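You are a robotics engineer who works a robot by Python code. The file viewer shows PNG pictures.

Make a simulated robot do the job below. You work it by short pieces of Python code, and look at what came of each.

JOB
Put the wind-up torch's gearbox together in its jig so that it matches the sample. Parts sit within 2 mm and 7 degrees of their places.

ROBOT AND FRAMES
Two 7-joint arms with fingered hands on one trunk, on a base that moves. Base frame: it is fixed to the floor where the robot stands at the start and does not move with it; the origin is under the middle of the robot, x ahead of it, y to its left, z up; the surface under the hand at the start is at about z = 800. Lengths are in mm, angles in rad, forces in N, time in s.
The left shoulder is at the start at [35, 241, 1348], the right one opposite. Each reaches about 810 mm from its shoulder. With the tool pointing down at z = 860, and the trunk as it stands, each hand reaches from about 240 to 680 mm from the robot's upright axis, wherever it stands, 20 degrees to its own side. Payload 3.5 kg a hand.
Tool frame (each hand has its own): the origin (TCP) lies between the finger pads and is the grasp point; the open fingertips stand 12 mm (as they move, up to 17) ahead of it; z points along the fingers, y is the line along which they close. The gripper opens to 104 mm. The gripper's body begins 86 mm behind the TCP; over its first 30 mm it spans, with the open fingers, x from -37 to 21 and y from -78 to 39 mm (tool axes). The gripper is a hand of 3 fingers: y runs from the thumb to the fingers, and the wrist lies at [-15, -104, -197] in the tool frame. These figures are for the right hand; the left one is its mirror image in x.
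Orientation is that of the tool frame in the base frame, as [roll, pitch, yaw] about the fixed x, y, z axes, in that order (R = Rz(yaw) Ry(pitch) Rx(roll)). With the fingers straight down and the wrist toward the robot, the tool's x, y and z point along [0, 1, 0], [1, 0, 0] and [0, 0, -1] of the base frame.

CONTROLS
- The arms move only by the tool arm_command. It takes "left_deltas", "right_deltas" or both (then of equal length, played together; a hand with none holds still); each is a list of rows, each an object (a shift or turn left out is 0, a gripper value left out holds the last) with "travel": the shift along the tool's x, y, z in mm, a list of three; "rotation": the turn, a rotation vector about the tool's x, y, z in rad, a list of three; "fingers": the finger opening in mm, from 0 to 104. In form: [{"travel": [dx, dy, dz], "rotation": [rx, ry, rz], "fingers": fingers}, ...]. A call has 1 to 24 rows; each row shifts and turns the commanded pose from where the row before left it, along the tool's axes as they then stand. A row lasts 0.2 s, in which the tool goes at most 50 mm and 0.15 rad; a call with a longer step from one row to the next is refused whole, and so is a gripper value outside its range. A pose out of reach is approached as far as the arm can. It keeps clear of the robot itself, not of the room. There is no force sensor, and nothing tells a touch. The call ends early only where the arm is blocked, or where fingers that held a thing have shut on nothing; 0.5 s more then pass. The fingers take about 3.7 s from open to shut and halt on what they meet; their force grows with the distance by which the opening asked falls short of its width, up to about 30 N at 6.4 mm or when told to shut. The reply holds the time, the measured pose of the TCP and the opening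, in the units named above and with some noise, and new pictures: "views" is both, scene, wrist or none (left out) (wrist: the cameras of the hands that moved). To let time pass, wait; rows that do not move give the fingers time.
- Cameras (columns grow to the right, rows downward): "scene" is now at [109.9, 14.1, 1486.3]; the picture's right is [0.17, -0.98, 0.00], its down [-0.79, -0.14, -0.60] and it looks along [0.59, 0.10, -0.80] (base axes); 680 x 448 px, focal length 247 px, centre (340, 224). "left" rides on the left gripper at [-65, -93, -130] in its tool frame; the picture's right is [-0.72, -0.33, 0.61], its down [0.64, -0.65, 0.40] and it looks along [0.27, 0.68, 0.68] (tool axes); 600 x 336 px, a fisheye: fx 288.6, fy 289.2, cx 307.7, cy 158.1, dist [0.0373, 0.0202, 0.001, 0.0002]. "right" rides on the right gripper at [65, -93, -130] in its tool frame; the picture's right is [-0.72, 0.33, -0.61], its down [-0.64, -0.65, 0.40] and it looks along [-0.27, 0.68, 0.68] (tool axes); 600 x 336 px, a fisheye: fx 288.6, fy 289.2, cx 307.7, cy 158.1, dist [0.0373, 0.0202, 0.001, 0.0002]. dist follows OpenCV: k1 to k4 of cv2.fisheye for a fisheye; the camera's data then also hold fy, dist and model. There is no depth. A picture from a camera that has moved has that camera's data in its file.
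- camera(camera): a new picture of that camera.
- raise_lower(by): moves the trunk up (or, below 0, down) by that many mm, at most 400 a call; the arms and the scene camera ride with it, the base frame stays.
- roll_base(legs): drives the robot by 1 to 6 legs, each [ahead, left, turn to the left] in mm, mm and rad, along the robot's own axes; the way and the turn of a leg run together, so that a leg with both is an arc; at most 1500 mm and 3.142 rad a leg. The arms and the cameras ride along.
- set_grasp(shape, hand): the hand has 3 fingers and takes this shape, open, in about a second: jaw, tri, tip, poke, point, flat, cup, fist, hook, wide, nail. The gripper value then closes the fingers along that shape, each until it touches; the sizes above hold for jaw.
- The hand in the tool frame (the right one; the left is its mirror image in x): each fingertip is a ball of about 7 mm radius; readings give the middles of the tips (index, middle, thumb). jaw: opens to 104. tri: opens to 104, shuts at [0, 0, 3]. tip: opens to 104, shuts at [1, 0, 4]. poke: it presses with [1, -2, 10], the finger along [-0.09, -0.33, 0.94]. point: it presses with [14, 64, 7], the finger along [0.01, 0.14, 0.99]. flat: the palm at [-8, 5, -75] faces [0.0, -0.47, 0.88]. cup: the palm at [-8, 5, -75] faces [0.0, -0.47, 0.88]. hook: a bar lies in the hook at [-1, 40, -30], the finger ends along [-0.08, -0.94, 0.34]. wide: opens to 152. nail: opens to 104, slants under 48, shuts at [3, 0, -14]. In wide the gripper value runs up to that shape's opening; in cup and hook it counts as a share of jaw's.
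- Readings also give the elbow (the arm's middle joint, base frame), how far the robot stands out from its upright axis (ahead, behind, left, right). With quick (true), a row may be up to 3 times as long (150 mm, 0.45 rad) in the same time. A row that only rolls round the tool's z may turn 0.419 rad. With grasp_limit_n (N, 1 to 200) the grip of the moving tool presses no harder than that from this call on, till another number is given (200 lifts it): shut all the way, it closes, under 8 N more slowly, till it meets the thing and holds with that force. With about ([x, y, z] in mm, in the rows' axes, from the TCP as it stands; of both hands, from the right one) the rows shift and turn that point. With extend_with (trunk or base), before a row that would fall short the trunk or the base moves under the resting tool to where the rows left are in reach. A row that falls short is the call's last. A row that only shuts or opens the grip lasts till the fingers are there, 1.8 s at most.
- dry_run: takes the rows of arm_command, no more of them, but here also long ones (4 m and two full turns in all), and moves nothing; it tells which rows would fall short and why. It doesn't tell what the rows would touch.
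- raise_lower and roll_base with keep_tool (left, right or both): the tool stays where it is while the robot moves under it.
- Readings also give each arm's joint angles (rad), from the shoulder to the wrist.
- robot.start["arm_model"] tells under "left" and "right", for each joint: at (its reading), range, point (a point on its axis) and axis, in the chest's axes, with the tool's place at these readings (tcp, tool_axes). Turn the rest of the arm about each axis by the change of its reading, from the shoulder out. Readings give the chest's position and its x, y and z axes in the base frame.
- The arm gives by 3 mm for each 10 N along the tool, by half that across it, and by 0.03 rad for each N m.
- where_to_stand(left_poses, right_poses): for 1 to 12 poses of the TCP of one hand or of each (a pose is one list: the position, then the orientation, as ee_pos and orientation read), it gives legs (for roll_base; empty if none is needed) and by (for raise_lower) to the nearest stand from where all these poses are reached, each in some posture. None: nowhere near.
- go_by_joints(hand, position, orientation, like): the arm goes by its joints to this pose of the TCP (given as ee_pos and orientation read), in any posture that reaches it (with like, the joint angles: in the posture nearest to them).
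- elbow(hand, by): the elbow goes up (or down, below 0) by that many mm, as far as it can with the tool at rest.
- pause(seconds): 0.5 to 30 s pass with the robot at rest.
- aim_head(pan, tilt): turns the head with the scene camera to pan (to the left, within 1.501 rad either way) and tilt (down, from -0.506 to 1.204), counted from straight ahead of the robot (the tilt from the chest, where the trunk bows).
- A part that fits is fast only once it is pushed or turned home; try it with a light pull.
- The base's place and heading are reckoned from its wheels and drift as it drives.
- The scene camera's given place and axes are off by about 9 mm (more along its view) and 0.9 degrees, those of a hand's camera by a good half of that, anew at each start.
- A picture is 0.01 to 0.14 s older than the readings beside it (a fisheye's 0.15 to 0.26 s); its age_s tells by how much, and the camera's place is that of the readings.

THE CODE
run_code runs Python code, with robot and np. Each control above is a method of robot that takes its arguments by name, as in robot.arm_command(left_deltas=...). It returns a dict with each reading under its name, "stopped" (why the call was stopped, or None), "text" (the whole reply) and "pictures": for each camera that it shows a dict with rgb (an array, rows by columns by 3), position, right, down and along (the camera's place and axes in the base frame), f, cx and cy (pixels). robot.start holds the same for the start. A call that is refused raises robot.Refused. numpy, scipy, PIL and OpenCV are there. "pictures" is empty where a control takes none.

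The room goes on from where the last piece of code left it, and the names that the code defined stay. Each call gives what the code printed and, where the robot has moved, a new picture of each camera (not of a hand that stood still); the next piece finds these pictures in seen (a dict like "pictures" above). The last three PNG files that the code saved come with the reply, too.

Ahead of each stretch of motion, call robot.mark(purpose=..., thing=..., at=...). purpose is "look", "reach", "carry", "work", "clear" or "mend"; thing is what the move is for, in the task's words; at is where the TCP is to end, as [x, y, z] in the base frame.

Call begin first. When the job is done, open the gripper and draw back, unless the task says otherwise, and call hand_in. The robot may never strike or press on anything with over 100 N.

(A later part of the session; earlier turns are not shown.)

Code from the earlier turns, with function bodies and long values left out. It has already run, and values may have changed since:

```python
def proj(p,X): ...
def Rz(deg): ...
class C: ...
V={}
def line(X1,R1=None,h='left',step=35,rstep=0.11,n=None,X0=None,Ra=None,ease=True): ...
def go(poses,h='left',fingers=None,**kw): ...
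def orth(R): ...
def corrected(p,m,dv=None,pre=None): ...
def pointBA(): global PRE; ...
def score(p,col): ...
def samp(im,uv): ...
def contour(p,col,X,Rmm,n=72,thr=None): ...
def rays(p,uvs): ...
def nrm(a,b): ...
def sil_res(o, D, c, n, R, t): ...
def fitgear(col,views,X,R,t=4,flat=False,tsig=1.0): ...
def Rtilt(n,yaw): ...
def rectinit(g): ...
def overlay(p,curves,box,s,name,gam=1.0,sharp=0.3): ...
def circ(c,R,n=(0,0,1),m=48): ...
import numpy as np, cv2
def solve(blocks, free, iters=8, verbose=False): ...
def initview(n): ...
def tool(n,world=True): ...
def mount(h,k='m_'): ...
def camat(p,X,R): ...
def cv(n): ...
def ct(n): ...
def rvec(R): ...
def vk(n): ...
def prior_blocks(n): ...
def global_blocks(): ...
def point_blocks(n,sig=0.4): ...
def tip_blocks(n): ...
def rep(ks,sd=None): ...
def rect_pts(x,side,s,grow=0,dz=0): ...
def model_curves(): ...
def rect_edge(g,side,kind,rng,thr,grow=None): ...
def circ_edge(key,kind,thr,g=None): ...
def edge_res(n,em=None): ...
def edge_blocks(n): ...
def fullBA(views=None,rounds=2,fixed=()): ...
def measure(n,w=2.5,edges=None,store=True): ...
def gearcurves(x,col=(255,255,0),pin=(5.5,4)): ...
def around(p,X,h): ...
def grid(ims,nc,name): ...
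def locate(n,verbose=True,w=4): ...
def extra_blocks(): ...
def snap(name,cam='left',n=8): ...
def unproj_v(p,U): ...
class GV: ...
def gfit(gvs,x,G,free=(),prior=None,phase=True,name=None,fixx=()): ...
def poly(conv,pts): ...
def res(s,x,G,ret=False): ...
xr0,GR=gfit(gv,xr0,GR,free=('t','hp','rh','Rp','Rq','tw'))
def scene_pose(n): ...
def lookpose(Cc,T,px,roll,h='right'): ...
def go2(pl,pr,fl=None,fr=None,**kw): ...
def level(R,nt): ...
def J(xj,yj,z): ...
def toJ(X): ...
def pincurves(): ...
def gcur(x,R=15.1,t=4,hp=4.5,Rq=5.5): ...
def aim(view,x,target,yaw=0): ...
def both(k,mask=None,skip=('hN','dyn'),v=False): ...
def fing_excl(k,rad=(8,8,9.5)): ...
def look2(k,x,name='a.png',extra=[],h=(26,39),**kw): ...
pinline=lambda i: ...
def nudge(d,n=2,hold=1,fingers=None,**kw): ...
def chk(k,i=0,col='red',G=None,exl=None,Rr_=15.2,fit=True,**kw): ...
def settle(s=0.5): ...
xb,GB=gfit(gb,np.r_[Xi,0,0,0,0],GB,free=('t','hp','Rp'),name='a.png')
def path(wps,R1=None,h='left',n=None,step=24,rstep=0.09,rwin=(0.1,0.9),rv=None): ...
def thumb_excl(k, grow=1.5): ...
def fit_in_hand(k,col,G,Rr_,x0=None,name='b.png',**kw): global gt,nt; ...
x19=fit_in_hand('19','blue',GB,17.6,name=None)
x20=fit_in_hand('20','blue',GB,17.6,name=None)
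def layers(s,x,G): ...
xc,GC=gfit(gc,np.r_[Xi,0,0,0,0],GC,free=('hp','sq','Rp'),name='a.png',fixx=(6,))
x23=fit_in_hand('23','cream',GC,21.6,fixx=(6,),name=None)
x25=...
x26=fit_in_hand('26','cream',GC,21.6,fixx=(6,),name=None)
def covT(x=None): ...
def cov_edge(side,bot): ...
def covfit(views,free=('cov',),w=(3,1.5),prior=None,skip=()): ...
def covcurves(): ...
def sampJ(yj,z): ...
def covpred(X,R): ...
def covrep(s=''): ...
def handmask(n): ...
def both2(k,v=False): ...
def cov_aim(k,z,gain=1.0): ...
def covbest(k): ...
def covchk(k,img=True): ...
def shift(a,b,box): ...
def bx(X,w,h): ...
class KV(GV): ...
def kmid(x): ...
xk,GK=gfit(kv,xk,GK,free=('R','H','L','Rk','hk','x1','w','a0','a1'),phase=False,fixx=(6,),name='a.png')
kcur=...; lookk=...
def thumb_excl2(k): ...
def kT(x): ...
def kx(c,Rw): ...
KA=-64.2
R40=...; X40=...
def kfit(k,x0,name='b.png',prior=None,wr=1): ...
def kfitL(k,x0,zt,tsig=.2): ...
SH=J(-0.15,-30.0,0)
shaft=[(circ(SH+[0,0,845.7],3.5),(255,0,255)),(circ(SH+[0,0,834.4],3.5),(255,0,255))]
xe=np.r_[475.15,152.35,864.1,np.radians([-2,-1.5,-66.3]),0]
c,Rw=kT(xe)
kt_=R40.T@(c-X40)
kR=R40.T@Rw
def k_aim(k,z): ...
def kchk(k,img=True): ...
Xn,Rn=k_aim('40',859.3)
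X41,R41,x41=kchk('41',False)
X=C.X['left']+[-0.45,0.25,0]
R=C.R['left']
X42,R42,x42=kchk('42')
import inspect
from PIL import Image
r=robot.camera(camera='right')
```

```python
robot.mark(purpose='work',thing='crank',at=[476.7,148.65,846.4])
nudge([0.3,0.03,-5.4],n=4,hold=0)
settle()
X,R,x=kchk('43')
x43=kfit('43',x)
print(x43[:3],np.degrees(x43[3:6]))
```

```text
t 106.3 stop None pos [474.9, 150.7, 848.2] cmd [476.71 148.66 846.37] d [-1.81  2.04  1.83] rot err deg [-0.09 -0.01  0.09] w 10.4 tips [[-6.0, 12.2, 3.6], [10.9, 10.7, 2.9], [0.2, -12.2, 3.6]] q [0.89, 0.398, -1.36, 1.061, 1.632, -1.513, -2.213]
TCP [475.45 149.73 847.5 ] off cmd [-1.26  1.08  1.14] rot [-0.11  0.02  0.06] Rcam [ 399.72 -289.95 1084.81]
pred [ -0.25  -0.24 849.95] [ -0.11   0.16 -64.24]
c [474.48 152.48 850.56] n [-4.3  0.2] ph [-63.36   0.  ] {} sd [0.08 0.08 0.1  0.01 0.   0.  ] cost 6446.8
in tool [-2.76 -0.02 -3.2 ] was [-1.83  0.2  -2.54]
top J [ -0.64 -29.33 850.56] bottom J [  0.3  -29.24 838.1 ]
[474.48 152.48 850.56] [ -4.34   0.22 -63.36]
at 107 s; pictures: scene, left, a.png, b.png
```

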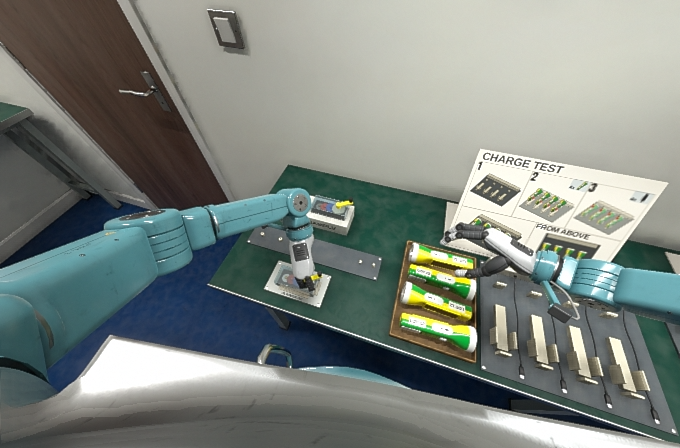

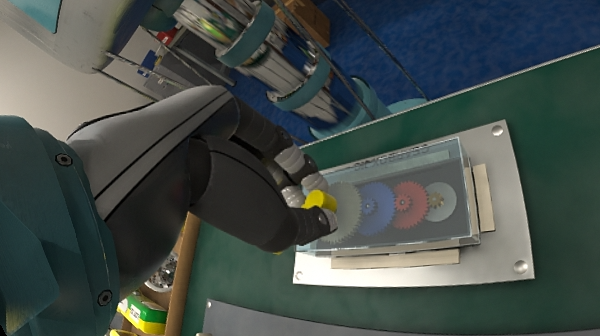

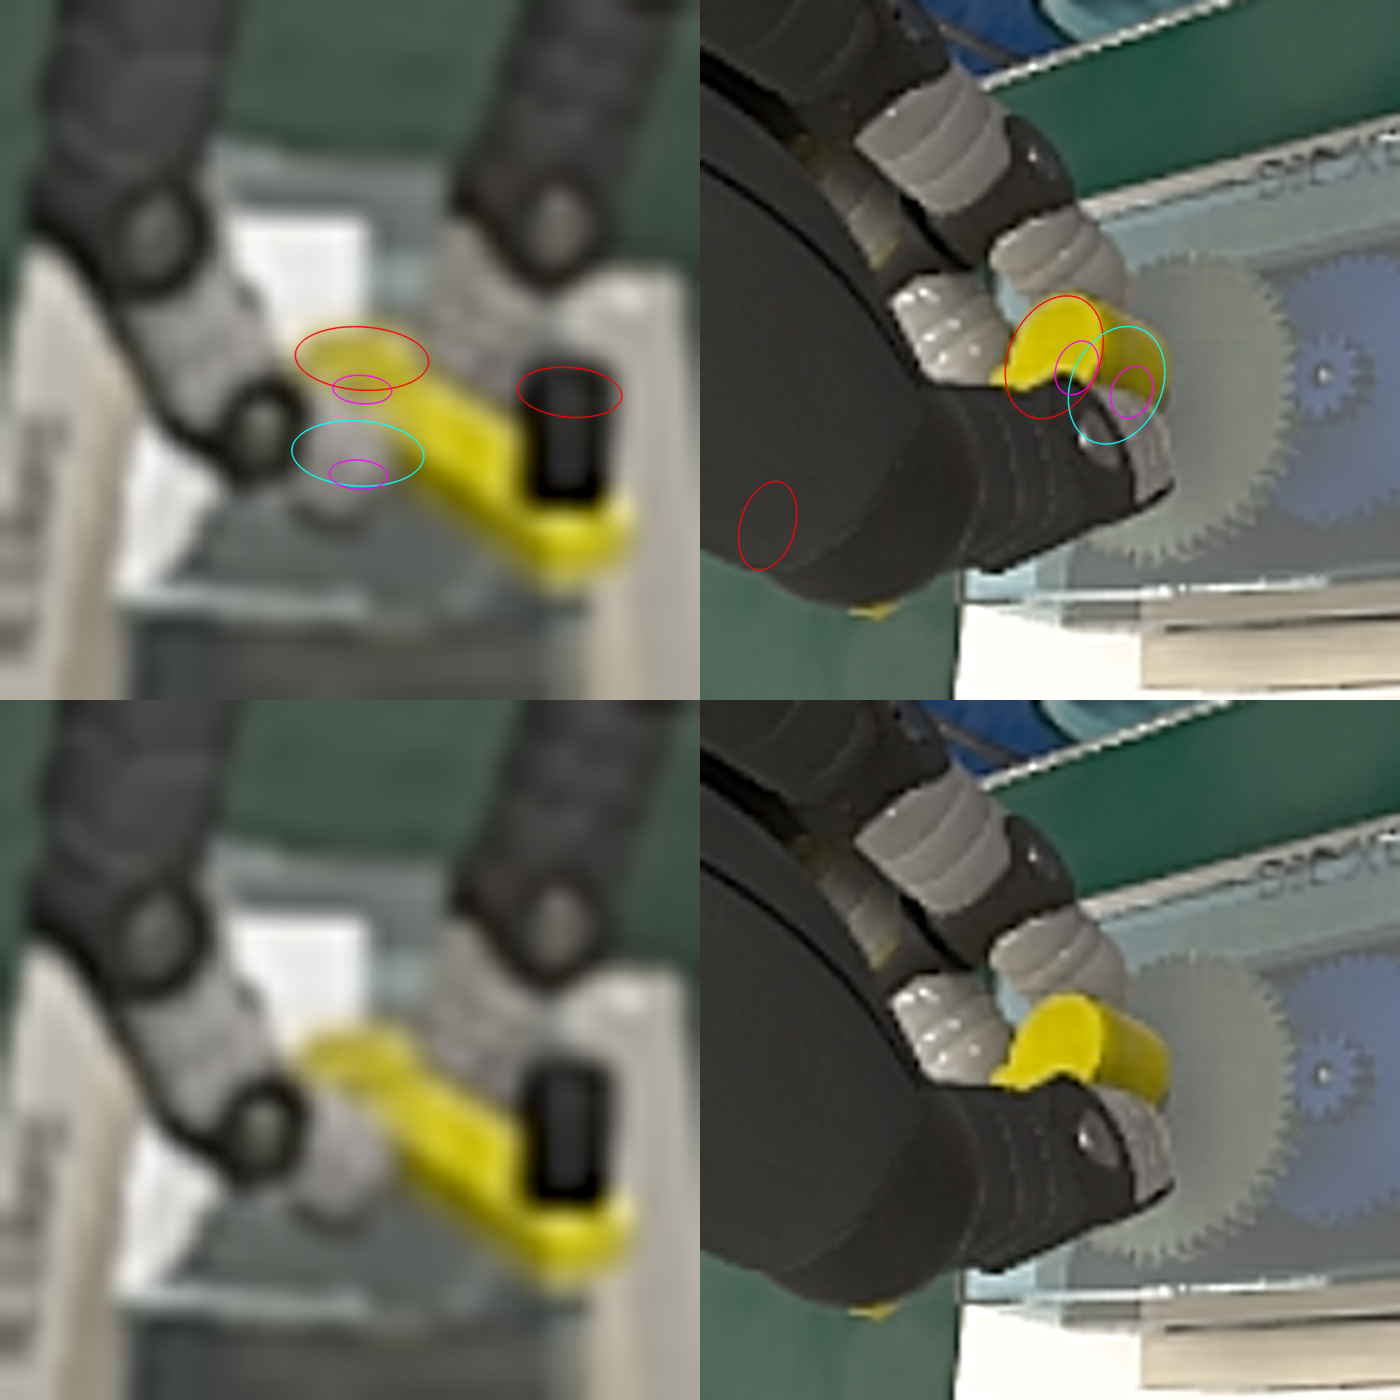

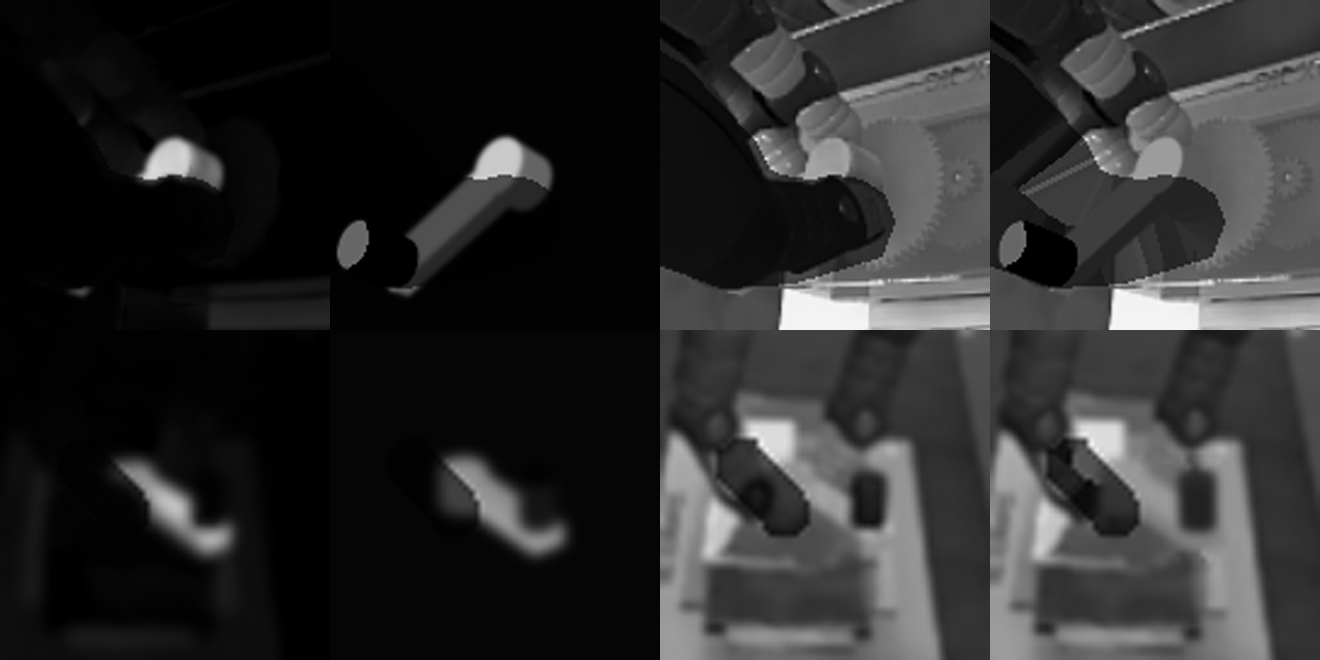

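```python
X2,R2=tool('L42'); x2=kx(X2+R2@kt_,R2@kR)
x42=kfit('42',x2,name=None)
for k,xx in (('42',x2),('43',x)):
    print(k); kfitL(k,xx,-2.55)
    print(V['L'+k]['r']['left_fingertips'],V['L'+k]['r'].get('left_opening'))
a,b=cv('L42'),cv('L43')
print(a.keys())
A=np.asarray(a['rgb']).astype(np.float32)[160:250,270:360];B=np.asarray(b['rgb']).astype(np.float32)[160:250,270:360]
def up(I,s=8): return cv2.resize(np.clip(I,0,255).astype(np.uint8),None,fx=s,fy=s,interpolation=cv2.INTER_CUBIC)
Image.fromarray(np.hstack([up(A,6),up(B,6),up(128+(B-A)*1.5,6)])).save('a.png')
print(GK)
```

```text
c [474.51 152.22 854.93] n [-2.9  0.6] ph [-63.12   0.  ] {} sd [0.06 0.06 0.08 0.   0.   0.  ] cost 6023.1
in tool [-2.27  0.03 -3.21] was [-1.83  0.2  -2.54]
top J [ -0.57 -29.59 854.93] bottom J [  0.07 -29.62 842.45]
42
c [474.22 151.63 854.32] n [-1.7 -0.7] ph [-64.13   0.  ] {} sd [0.04 0.03 0.02 0.01 0.   0.  ] cost 4954.5
  in tool top [-1.87  0.5  -2.56] bottom [-2.49 -0.36  9.9 ] n [2.86 3.95]
[[-6.0, 12.2, 3.6], [10.9, 10.7, 2.9], [0.2, -12.2, 3.6]] None
43
c [474.3  151.92 849.95] n [-2.2 -1.4] ph [-65.76   0.  ] {} sd [0.04 0.03 0.02 0.01 0.   0.  ] cost 5378.8
  in tool top [-2.33  0.33 -2.56] bottom [-3.07 -0.68  9.88] n [3.39 4.63]
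[[-6.0, 12.2, 3.6], [10.9, 10.7, 2.9], [0.2, -12.2, 3.6]] None
dict_keys(['f', 'fy', 'cx', 'cy', 'dist', 'model', 'rgb', 'rgbf', 'cam', 'position', 'right', 'down', 'along'])
{'N': 1, 'R': np.float64(7.892418387440871), 'H': np.float64(12.305643444151368), 'L': np.float64(40.06476918261059), 'Rk': np.float64(5.770136121696244), 'hk': np.float64(14.304237992559065), 'x1': np.float64(45.87257204971029), 'w': np.float64(5.9514526451122975), 'a0': np.float64(1.4726157581186126), 'a1': np.float64(7.743096094886103)}
at 107 s; pictures: a.png
```

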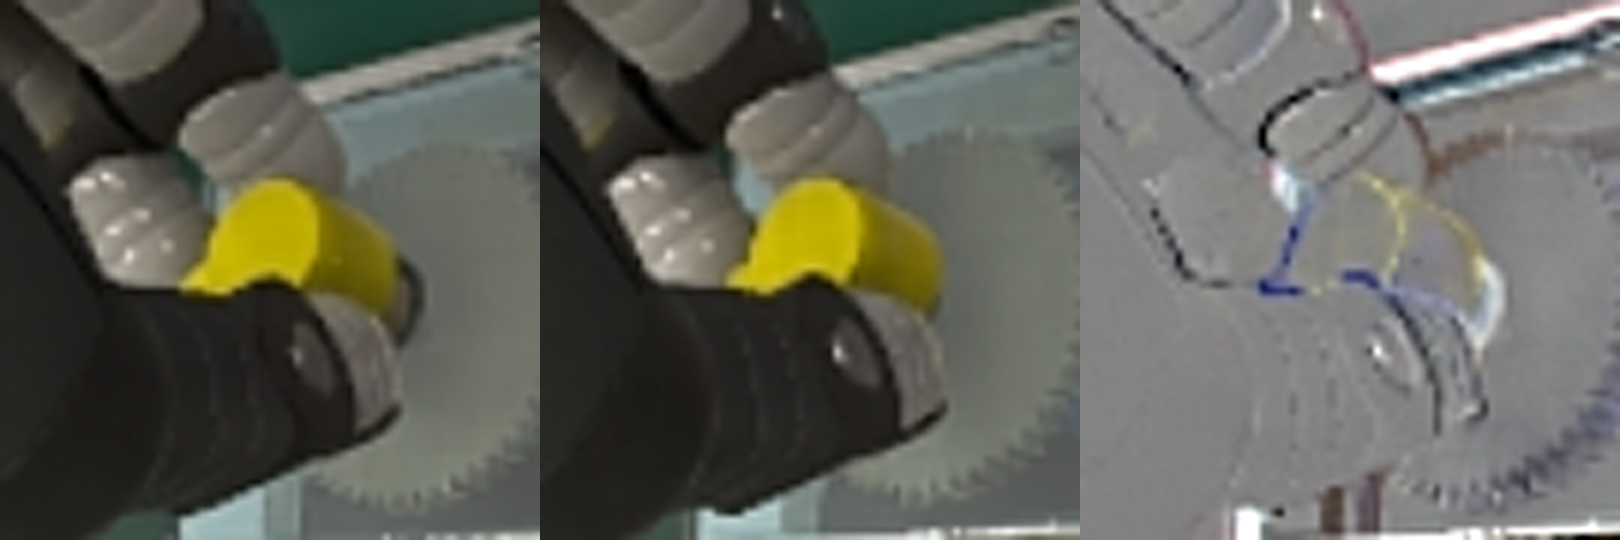

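```python
robot.mark(purpose='work',thing='crank',at=[476.8,148.65,846.0])
nudge([0.15,0.0,-4.4],n=4,hold=1,fingers=0,grasp_limit_n=20)
settle()
X,R,x=kchk('44',img=False)
x44=kfit('44',x,name=None)
kfitL('44',x,-2.55)
def dif(k0,k1,box=(160,250,270,360),s=6,c='L',name='a.png'):
    A=np.asarray(cv(c+k0)['rgb']).astype(np.float32)[box[0]:box[1],box[2]:box[3]];B=np.asarray(cv(c+k1)['rgb']).astype(np.float32)[box[0]:box[1],box[2]:box[3]]
    Image.fromarray(np.hstack([up(A,s),up(B,s),up(128+(B-A)*1.5,s)])).save(name)
dif('43','44'); dif('43','44',(165,235,100,165),8,'R','b.png')
```

```text
t 107.8 stop None pos [476.1, 148.4, 846.6] cmd [476.86 148.66 841.97] d [-0.76 -0.26  4.63] rot err deg [-0.12 -0.08  0.15] w 8.9 tips [[-8.7, 11.0, 3.8], [10.9, 10.1, 3.5], [-0.4, -11.5, 2.1]] q [0.888, 0.393, -1.36, 1.051, 1.63, -1.511, -2.218]
TCP [475.73 149.22 845.96] off cmd [-1.13  0.56  3.99] rot [-0.09 -0.01  0.14] Rcam [ 398.58 -289.5  1085.14]
pred [  0.03  -0.76 848.41] [ -0.14   0.14 -64.16]
c [474.4  152.96 849.54] n [-5.1 -0.7] ph [-62.65   0.  ] {} sd [0.07 0.07 0.09 0.01 0.   0.  ] cost 6134.8
in tool [-3.78 -0.05 -3.77] was [-1.83  0.2  -2.54]
top J [ -0.79 -28.88 849.54] bottom J [  0.27 -28.57 837.09]
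c [473.84 151.93 848.38] n [-3.1 -1.8] ph [-63.27   0.  ] {} sd [0.04 0.03 0.02 0.01 0.   0.  ] cost 5040.1
  in tool top [-3.1   0.82 -2.55] bottom [-3.83 -0.39  9.87] n [3.34 5.56]
at 108 s; pictures: scene, a.png, b.png
```

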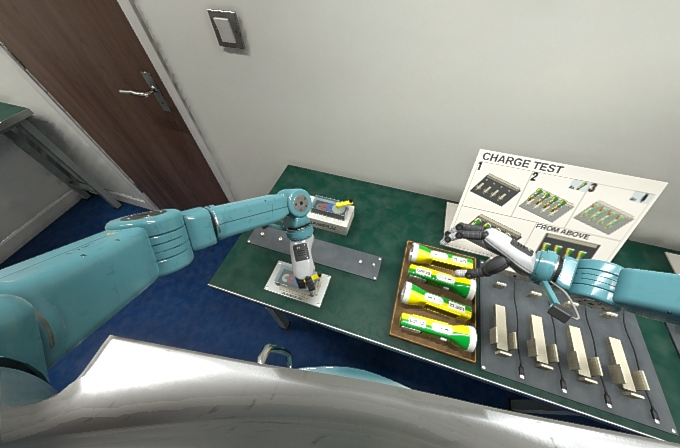

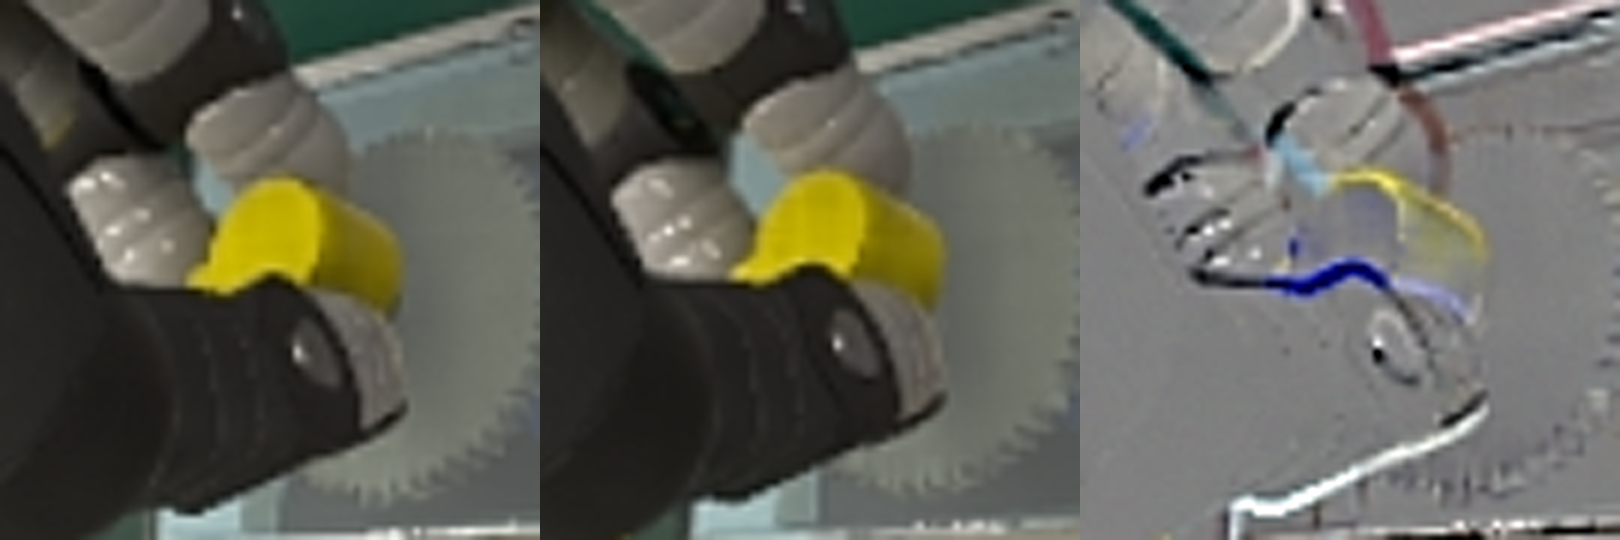

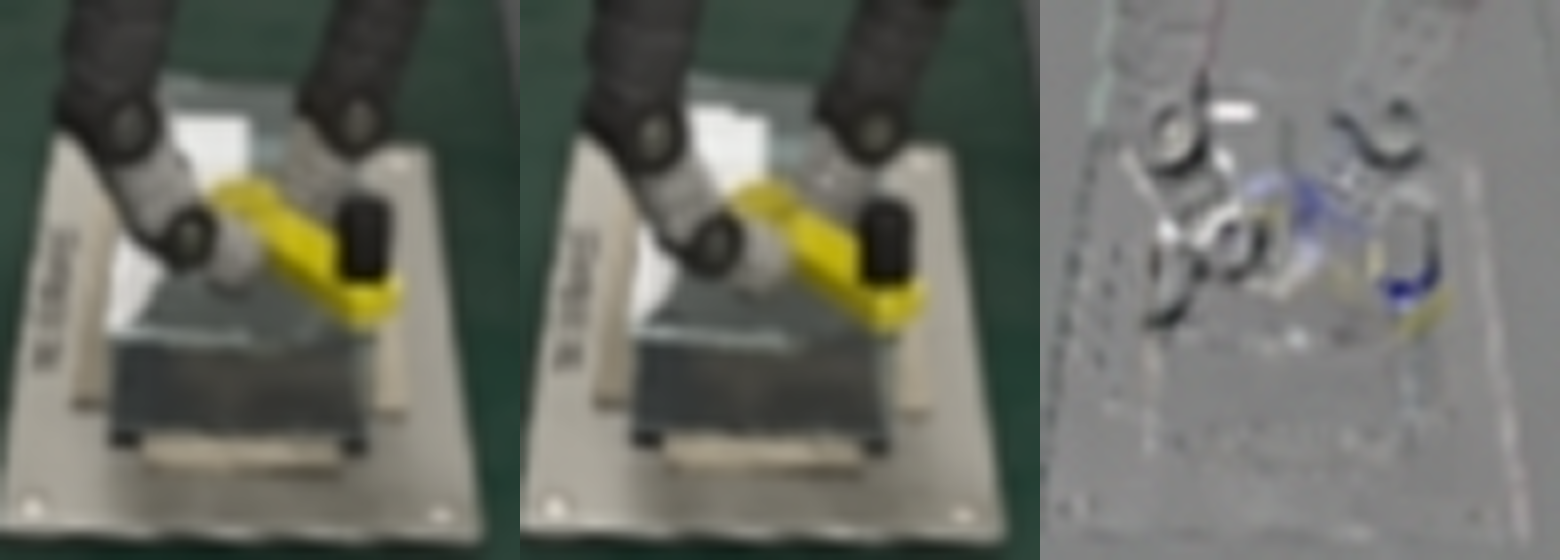

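```python
robot.mark(purpose='work',thing='crank',at=[476.7,149.0,848.6])
X0=C.X['left'].copy();Rl=C.R['left'].copy()
Xp=X0+[0,0,-1.5];Xu=np.array([476.6,149.2,848.6])
go([(Xp,Rl),(Xp,Rl)]+line(Xu,Rl,n=5,X0=Xp,ease=False))
settle()
X,R,x=kchk('45',img=False)
x45=kfit('45',x,name=None)
dif('44','45',(110,300,260,540),2); dif('44','45',(165,235,100,165),8,'R','b.png')
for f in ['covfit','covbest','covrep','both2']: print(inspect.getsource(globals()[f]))
```

```text
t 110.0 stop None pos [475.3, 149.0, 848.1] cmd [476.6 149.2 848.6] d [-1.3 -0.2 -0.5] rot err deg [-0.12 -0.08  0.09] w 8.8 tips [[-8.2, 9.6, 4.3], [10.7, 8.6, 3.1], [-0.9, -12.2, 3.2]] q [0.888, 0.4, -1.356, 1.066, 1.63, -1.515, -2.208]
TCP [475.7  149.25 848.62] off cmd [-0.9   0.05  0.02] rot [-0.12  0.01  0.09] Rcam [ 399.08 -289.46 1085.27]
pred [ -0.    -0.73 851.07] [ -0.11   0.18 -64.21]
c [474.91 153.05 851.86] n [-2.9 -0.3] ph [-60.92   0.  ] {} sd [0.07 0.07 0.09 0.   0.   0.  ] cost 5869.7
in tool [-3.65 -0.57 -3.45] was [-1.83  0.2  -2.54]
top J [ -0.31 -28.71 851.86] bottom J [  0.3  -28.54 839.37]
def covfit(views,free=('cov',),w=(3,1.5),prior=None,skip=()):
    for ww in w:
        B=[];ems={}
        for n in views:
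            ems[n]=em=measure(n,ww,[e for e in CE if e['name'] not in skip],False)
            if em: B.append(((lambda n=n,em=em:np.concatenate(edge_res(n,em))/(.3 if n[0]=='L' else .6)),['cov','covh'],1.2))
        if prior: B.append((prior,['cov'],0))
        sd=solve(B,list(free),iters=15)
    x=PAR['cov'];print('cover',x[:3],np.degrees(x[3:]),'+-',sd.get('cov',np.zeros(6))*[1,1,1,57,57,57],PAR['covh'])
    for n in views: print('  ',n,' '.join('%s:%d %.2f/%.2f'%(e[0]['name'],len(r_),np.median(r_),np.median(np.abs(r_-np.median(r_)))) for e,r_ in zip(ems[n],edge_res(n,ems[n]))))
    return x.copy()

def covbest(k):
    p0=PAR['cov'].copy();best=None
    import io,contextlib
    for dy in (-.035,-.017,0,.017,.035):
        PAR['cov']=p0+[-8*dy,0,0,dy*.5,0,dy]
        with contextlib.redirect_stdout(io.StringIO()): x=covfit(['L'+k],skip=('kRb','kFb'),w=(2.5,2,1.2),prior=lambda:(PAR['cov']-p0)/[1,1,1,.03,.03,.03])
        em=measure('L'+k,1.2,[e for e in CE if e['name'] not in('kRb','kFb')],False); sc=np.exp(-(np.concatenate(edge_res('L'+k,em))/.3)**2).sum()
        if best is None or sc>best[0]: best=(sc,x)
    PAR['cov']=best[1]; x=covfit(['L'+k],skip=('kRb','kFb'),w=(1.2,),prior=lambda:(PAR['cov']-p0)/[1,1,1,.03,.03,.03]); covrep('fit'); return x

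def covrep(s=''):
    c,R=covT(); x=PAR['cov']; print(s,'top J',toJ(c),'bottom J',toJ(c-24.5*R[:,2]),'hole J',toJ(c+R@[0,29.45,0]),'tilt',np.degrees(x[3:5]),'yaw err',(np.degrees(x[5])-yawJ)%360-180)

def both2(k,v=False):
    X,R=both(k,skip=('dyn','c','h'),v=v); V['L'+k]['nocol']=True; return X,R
at 110 s; pictures: scene, a.png, b.png
```

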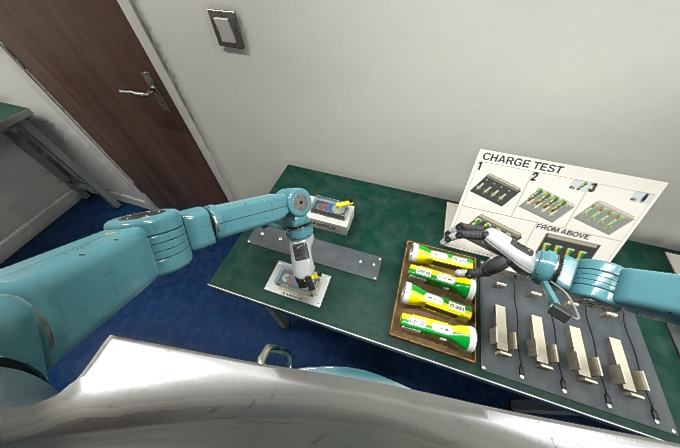

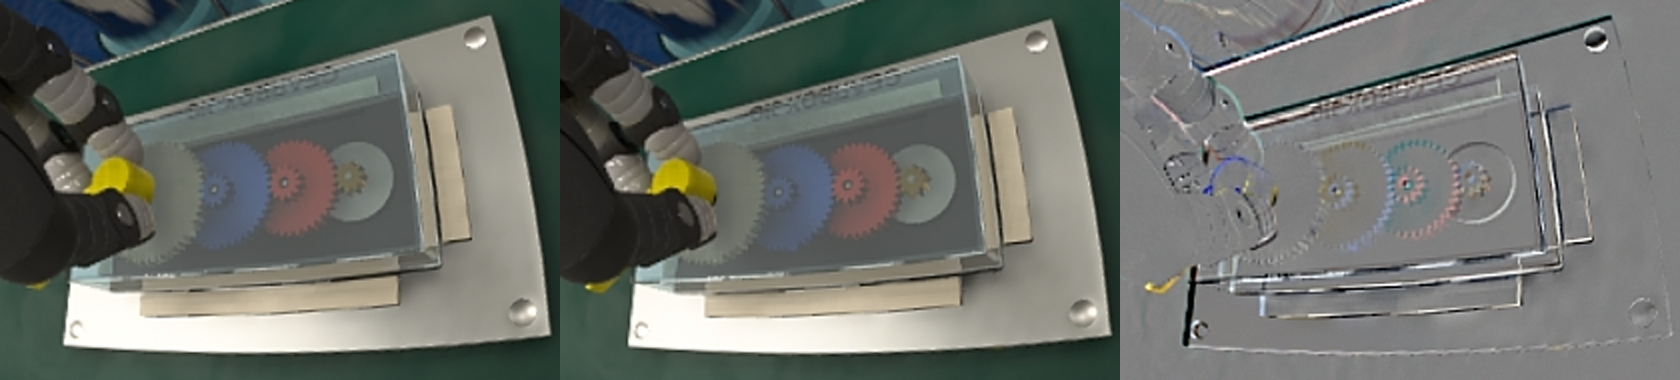

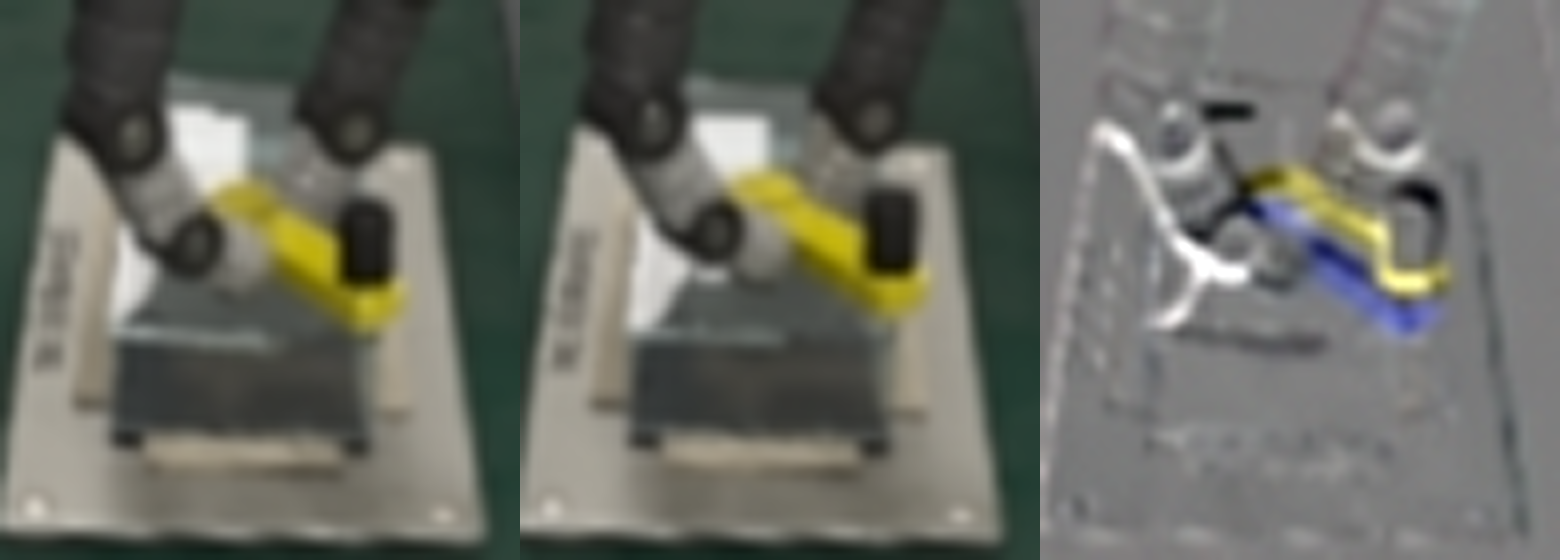

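```python
print(list(V.keys()))
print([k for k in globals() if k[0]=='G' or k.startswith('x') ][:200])
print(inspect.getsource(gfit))
dif('44','45',(160,260,290,400),5)
ims=[]
for n in [k for k in V if k[0]=='L'][:45:4]:
    p=cv(n); 
    try: ims.append(overlay(p,[],around(p,J(0,-10,825),80),2.4,None))
    except Exception as e: print(n,e)
grid(ims,4,'b.png')
```

```text
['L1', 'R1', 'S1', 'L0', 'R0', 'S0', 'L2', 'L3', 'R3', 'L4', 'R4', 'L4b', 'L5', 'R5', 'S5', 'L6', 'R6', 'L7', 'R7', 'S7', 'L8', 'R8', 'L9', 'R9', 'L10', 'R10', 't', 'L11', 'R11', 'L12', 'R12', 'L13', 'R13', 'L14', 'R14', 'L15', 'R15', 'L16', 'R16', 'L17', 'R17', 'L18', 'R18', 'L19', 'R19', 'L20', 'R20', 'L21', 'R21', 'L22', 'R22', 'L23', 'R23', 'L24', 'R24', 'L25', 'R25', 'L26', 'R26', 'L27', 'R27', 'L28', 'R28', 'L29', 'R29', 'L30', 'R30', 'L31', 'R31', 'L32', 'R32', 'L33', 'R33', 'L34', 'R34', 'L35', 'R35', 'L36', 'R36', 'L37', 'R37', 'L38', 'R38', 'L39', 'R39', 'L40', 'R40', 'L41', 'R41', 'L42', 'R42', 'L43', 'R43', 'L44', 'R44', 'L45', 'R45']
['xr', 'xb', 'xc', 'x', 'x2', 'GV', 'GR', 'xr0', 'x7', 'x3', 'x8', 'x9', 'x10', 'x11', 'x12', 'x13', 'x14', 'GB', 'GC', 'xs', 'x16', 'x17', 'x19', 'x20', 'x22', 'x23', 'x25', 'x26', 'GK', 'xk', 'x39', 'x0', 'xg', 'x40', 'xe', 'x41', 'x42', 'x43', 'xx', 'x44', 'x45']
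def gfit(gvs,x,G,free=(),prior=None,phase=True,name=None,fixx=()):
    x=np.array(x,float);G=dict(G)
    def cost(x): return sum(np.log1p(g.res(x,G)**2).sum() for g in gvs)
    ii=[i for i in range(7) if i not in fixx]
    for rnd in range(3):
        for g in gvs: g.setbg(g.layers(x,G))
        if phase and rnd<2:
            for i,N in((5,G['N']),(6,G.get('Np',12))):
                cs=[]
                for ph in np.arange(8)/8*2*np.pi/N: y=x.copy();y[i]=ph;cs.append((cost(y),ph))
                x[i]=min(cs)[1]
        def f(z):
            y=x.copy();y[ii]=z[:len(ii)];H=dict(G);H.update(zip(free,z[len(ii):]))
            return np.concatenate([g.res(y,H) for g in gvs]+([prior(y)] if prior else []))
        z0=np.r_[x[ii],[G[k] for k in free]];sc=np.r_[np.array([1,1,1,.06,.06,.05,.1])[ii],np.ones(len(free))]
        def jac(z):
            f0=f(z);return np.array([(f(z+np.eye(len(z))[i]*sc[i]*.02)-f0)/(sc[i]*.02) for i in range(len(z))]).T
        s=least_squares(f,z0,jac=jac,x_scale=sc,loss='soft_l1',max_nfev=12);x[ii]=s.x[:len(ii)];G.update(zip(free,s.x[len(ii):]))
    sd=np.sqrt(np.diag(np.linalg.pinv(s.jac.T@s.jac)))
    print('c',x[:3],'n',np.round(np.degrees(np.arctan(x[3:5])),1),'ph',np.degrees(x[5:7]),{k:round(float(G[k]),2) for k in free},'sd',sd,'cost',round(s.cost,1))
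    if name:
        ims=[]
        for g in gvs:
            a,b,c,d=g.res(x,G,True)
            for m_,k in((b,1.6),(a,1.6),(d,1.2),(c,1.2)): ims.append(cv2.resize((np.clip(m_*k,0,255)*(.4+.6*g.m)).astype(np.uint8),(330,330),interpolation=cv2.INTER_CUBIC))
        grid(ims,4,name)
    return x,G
at 110 s; pictures: a.png, b.png
```

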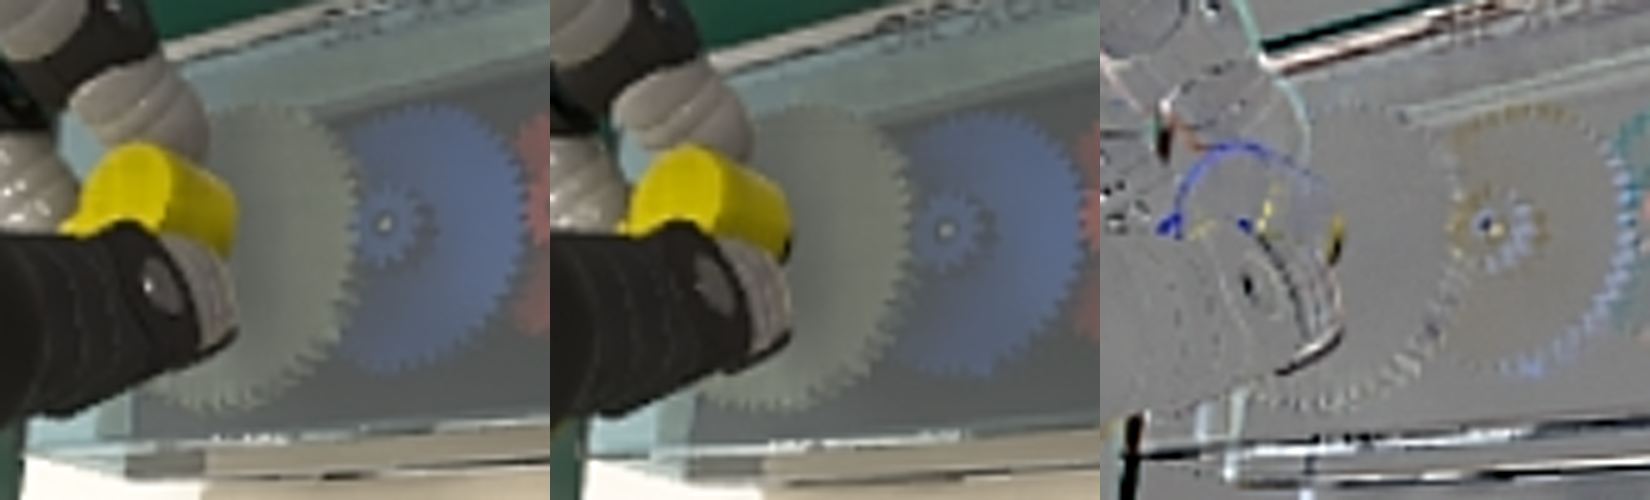

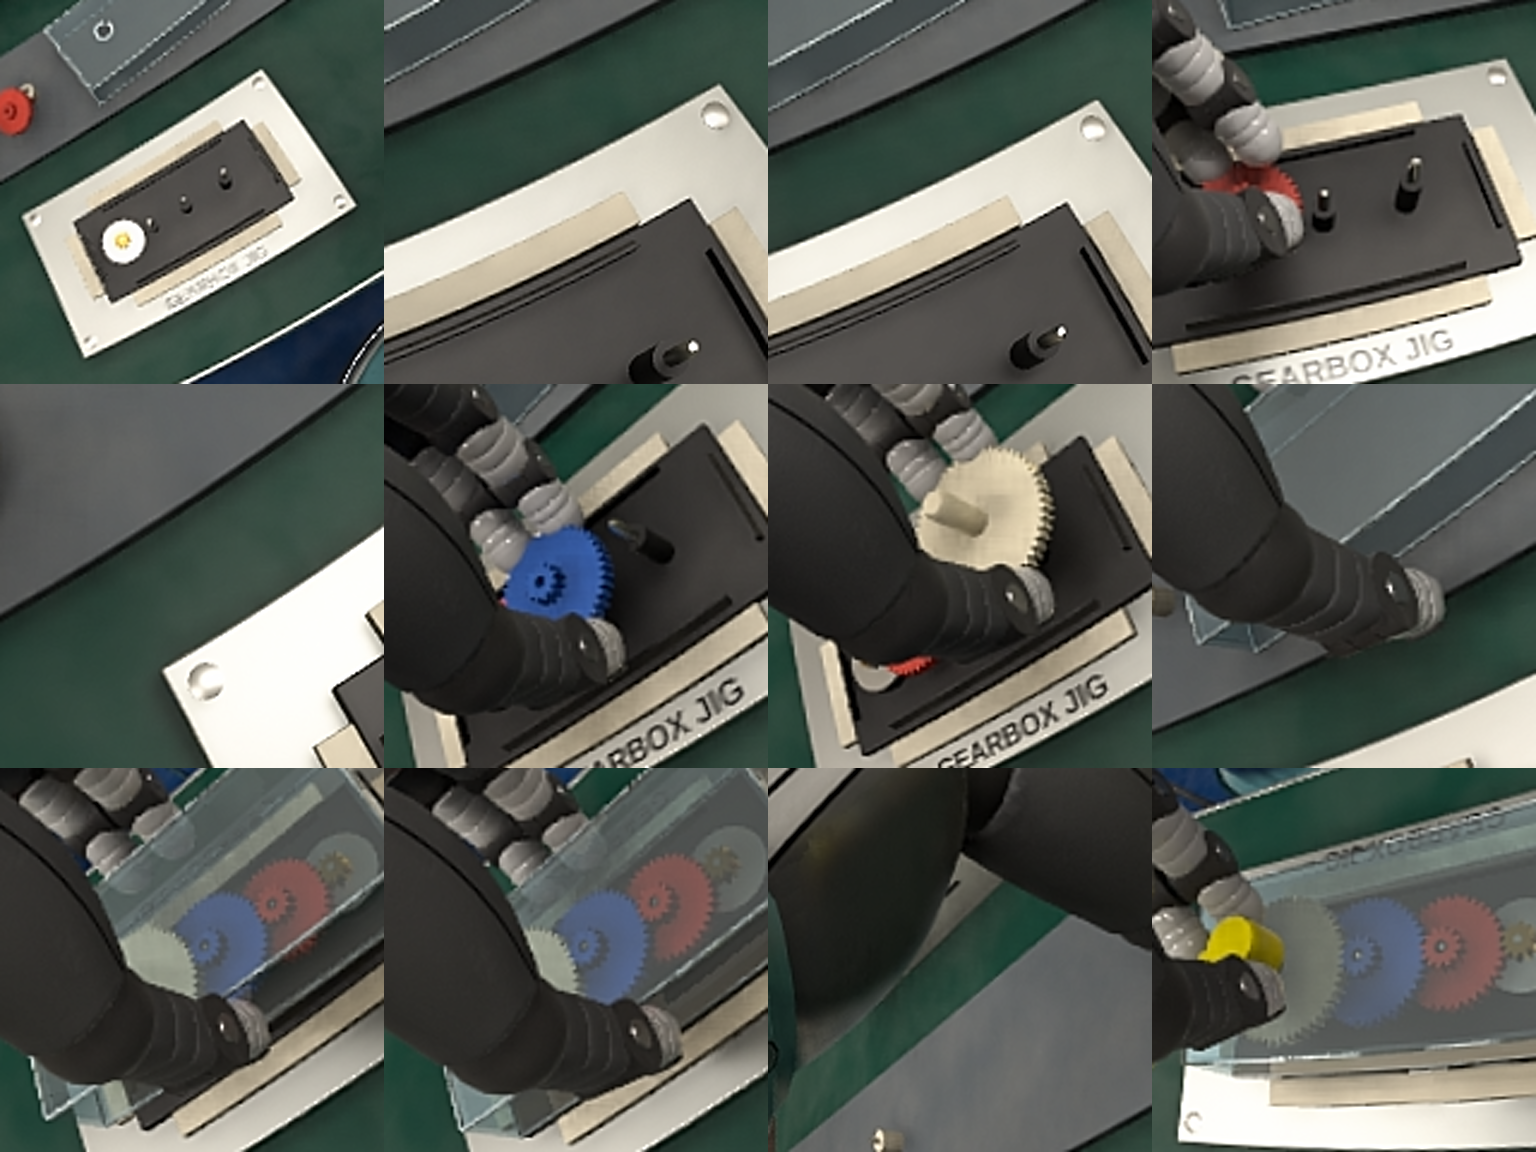

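```python
import types
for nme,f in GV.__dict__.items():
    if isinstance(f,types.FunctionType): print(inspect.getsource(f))
print(GC,GB,GR); print(x23,x25,x26,x19,x20)
# rectify at the cream gear's top plane
def rect(n,z,cx=0,cy=-20,half=36,res=0.1):
    p=cv(n);u=np.arange(-half,half,res)
    gx,gy=np.meshgrid(u+cx,u+cy,indexing='ij')
    P=J(0,0,z)+gx[...,None]*(J(1,0,z)-J(0,0,z))+gy[...,None]*(J(0,1,z)-J(0,0,z))
    uv=proj(p,P.reshape(-1,3)).reshape(gx.shape+(2,)).astype(np.float32)
    return cv2.remap(np.asarray(p['rgbf'],np.float32),uv[...,0],uv[...,1],cv2.INTER_CUBIC)
ims=[np.clip((rect(n,z,res=.14)-60)*2.6,0,255).astype(np.uint8) for n,z in (('L42',828.5),('L44',828.5),('L45',828.5),('L43',828.5),('L45',829.7),('L45',830.8))]
for I in ims:
    I2=I; c=(int((36-10)/.14*16),int((36-.15)/.14*16)); cv2.circle(I2,c,int(GC['R']/.14*16),(255,0,0),1,cv2.LINE_AA,4)
grid(ims,3,'a.png')
```

```text
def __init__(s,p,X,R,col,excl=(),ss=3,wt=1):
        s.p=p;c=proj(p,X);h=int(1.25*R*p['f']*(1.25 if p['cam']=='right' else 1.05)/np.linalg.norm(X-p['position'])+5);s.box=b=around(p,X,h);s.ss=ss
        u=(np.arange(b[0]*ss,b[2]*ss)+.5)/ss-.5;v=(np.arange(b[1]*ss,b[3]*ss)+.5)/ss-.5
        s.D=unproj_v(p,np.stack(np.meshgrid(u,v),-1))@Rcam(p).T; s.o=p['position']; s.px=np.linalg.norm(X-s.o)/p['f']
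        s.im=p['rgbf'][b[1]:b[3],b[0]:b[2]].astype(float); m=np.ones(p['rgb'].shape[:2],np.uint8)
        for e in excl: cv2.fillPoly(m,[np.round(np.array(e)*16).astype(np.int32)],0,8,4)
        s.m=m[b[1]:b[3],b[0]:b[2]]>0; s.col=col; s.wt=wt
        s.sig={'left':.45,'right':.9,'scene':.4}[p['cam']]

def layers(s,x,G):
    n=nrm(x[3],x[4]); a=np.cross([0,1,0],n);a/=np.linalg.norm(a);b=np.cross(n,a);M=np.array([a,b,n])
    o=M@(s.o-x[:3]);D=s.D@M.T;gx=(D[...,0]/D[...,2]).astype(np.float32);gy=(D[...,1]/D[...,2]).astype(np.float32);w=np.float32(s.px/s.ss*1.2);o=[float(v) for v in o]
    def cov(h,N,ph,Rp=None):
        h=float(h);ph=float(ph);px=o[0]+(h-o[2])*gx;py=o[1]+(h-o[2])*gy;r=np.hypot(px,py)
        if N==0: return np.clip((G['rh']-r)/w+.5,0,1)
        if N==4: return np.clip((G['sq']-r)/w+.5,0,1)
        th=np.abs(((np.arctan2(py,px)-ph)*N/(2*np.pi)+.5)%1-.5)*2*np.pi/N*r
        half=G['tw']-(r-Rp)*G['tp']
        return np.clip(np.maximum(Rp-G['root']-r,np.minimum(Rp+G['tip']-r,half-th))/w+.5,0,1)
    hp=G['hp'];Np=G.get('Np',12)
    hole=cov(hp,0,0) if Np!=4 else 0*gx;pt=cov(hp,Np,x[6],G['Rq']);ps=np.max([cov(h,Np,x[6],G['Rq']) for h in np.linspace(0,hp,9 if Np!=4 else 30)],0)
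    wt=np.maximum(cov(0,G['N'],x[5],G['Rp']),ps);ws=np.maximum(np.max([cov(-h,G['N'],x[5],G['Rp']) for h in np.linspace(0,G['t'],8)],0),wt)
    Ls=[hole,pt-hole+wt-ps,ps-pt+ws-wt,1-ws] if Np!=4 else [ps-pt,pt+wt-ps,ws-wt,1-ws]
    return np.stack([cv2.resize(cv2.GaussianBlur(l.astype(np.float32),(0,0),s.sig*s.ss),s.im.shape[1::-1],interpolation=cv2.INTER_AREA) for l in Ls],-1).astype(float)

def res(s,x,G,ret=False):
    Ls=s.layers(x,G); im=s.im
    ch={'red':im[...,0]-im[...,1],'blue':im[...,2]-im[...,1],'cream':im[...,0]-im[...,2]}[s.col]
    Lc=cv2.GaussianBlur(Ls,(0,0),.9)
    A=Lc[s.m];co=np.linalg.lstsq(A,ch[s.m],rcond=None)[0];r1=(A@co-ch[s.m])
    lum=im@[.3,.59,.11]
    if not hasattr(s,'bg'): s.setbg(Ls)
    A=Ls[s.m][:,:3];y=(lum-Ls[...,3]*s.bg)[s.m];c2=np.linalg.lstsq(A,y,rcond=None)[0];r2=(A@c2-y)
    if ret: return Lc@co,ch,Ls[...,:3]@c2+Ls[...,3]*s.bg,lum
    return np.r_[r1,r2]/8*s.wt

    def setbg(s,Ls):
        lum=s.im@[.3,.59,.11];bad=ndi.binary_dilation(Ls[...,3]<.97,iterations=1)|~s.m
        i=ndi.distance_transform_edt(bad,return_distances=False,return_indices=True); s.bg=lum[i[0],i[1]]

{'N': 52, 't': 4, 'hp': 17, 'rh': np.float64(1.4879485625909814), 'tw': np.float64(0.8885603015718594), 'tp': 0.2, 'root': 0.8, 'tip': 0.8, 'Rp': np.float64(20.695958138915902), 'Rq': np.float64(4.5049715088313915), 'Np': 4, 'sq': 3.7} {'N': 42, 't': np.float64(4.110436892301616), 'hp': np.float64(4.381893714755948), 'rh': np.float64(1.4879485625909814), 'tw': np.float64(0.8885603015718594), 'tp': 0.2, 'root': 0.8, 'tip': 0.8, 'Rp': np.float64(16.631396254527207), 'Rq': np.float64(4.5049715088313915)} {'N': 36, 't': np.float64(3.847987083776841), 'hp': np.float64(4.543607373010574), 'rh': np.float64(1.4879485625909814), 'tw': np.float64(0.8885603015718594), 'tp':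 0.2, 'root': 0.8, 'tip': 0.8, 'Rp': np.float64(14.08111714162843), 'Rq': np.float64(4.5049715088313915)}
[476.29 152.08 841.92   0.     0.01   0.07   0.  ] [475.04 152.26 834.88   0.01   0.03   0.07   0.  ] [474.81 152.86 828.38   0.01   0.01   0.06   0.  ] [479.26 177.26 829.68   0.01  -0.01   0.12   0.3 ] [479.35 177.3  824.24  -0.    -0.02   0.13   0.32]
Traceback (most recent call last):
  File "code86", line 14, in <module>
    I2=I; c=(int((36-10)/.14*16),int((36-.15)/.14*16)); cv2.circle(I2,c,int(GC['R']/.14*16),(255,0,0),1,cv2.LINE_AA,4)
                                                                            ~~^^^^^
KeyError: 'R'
at 110 s; pictures: none, as the robot has not moved
```

```python
def creamfit(n,z0,excl,name=None,fix=(3,4,6)):
    x0=np.r_[SH+[0,0.3,z0],0,0,0.06,0]
    g=[GV(cv(n),x0[:3],24,'cream',excl,ss=3)]
    x,_=gfit(g,x0,GC,fixx=fix,name=name,prior=lambda y:(y[:2]-x0[:2])*40)
    print(n,'J',toJ(x[:3]),'phase',np.degrees(x[5])%(360/52)); return x
ex=[[(200,100),(334,100),(334,188),(340,200),(340,230),(320,238),(315,300),(200,300)]]
for n,z in (('L42',828.5),('L43',828.5),('L44',828.5),('L45',829.7)):
    e2=ex if n!='L42' else [[(200,100),(334,100),(334,188),(343,200),(343,230),(320,238),(315,300),(200,300)]]
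    creamfit(n,z,e2,'b.png' if n=='L45' else None)
for I in ims:
    c=(int((36-10)/.14*16),int((36-.15)/.14*16)); cv2.circle(I,c,int(21.5/.14*16),(255,0,0),1,cv2.LINE_AA,4)
grid([Image.fromarray(I) for I in ims] if False else ims,3,'a.png')
```

```text
c [475.39 152.03 829.5 ] n [0. 0.] ph [3.4 0. ] {} sd [0.08 0.04 0.11 0.  ] cost 5359.5
L42 J [  0.32 -29.65 829.5 ] phase 3.3952518016693425
c [474.92 152.04 828.96] n [0. 0.] ph [2.77 0.  ] {} sd [0.06 0.03 0.1  0.  ] cost 5265.7
L43 J [ -0.14 -29.71 828.96] phase 2.7683713403258867
c [474.89 152.04 828.  ] n [0. 0.] ph [2.39 0.  ] {} sd [0.03 0.03 0.11 0.  ] cost 5133.8
L44 J [ -0.17 -29.71 828.  ] phase 2.392793768263994
c [475.04 152.03 829.82] n [0. 0.] ph [4.57 0.  ] {} sd [0.09 0.03 0.13 0.  ] cost 4645.2
L45 J [ -0.02 -29.69 829.82] phase 4.574776924299764
at 110 s; pictures: b.png, a.png
```

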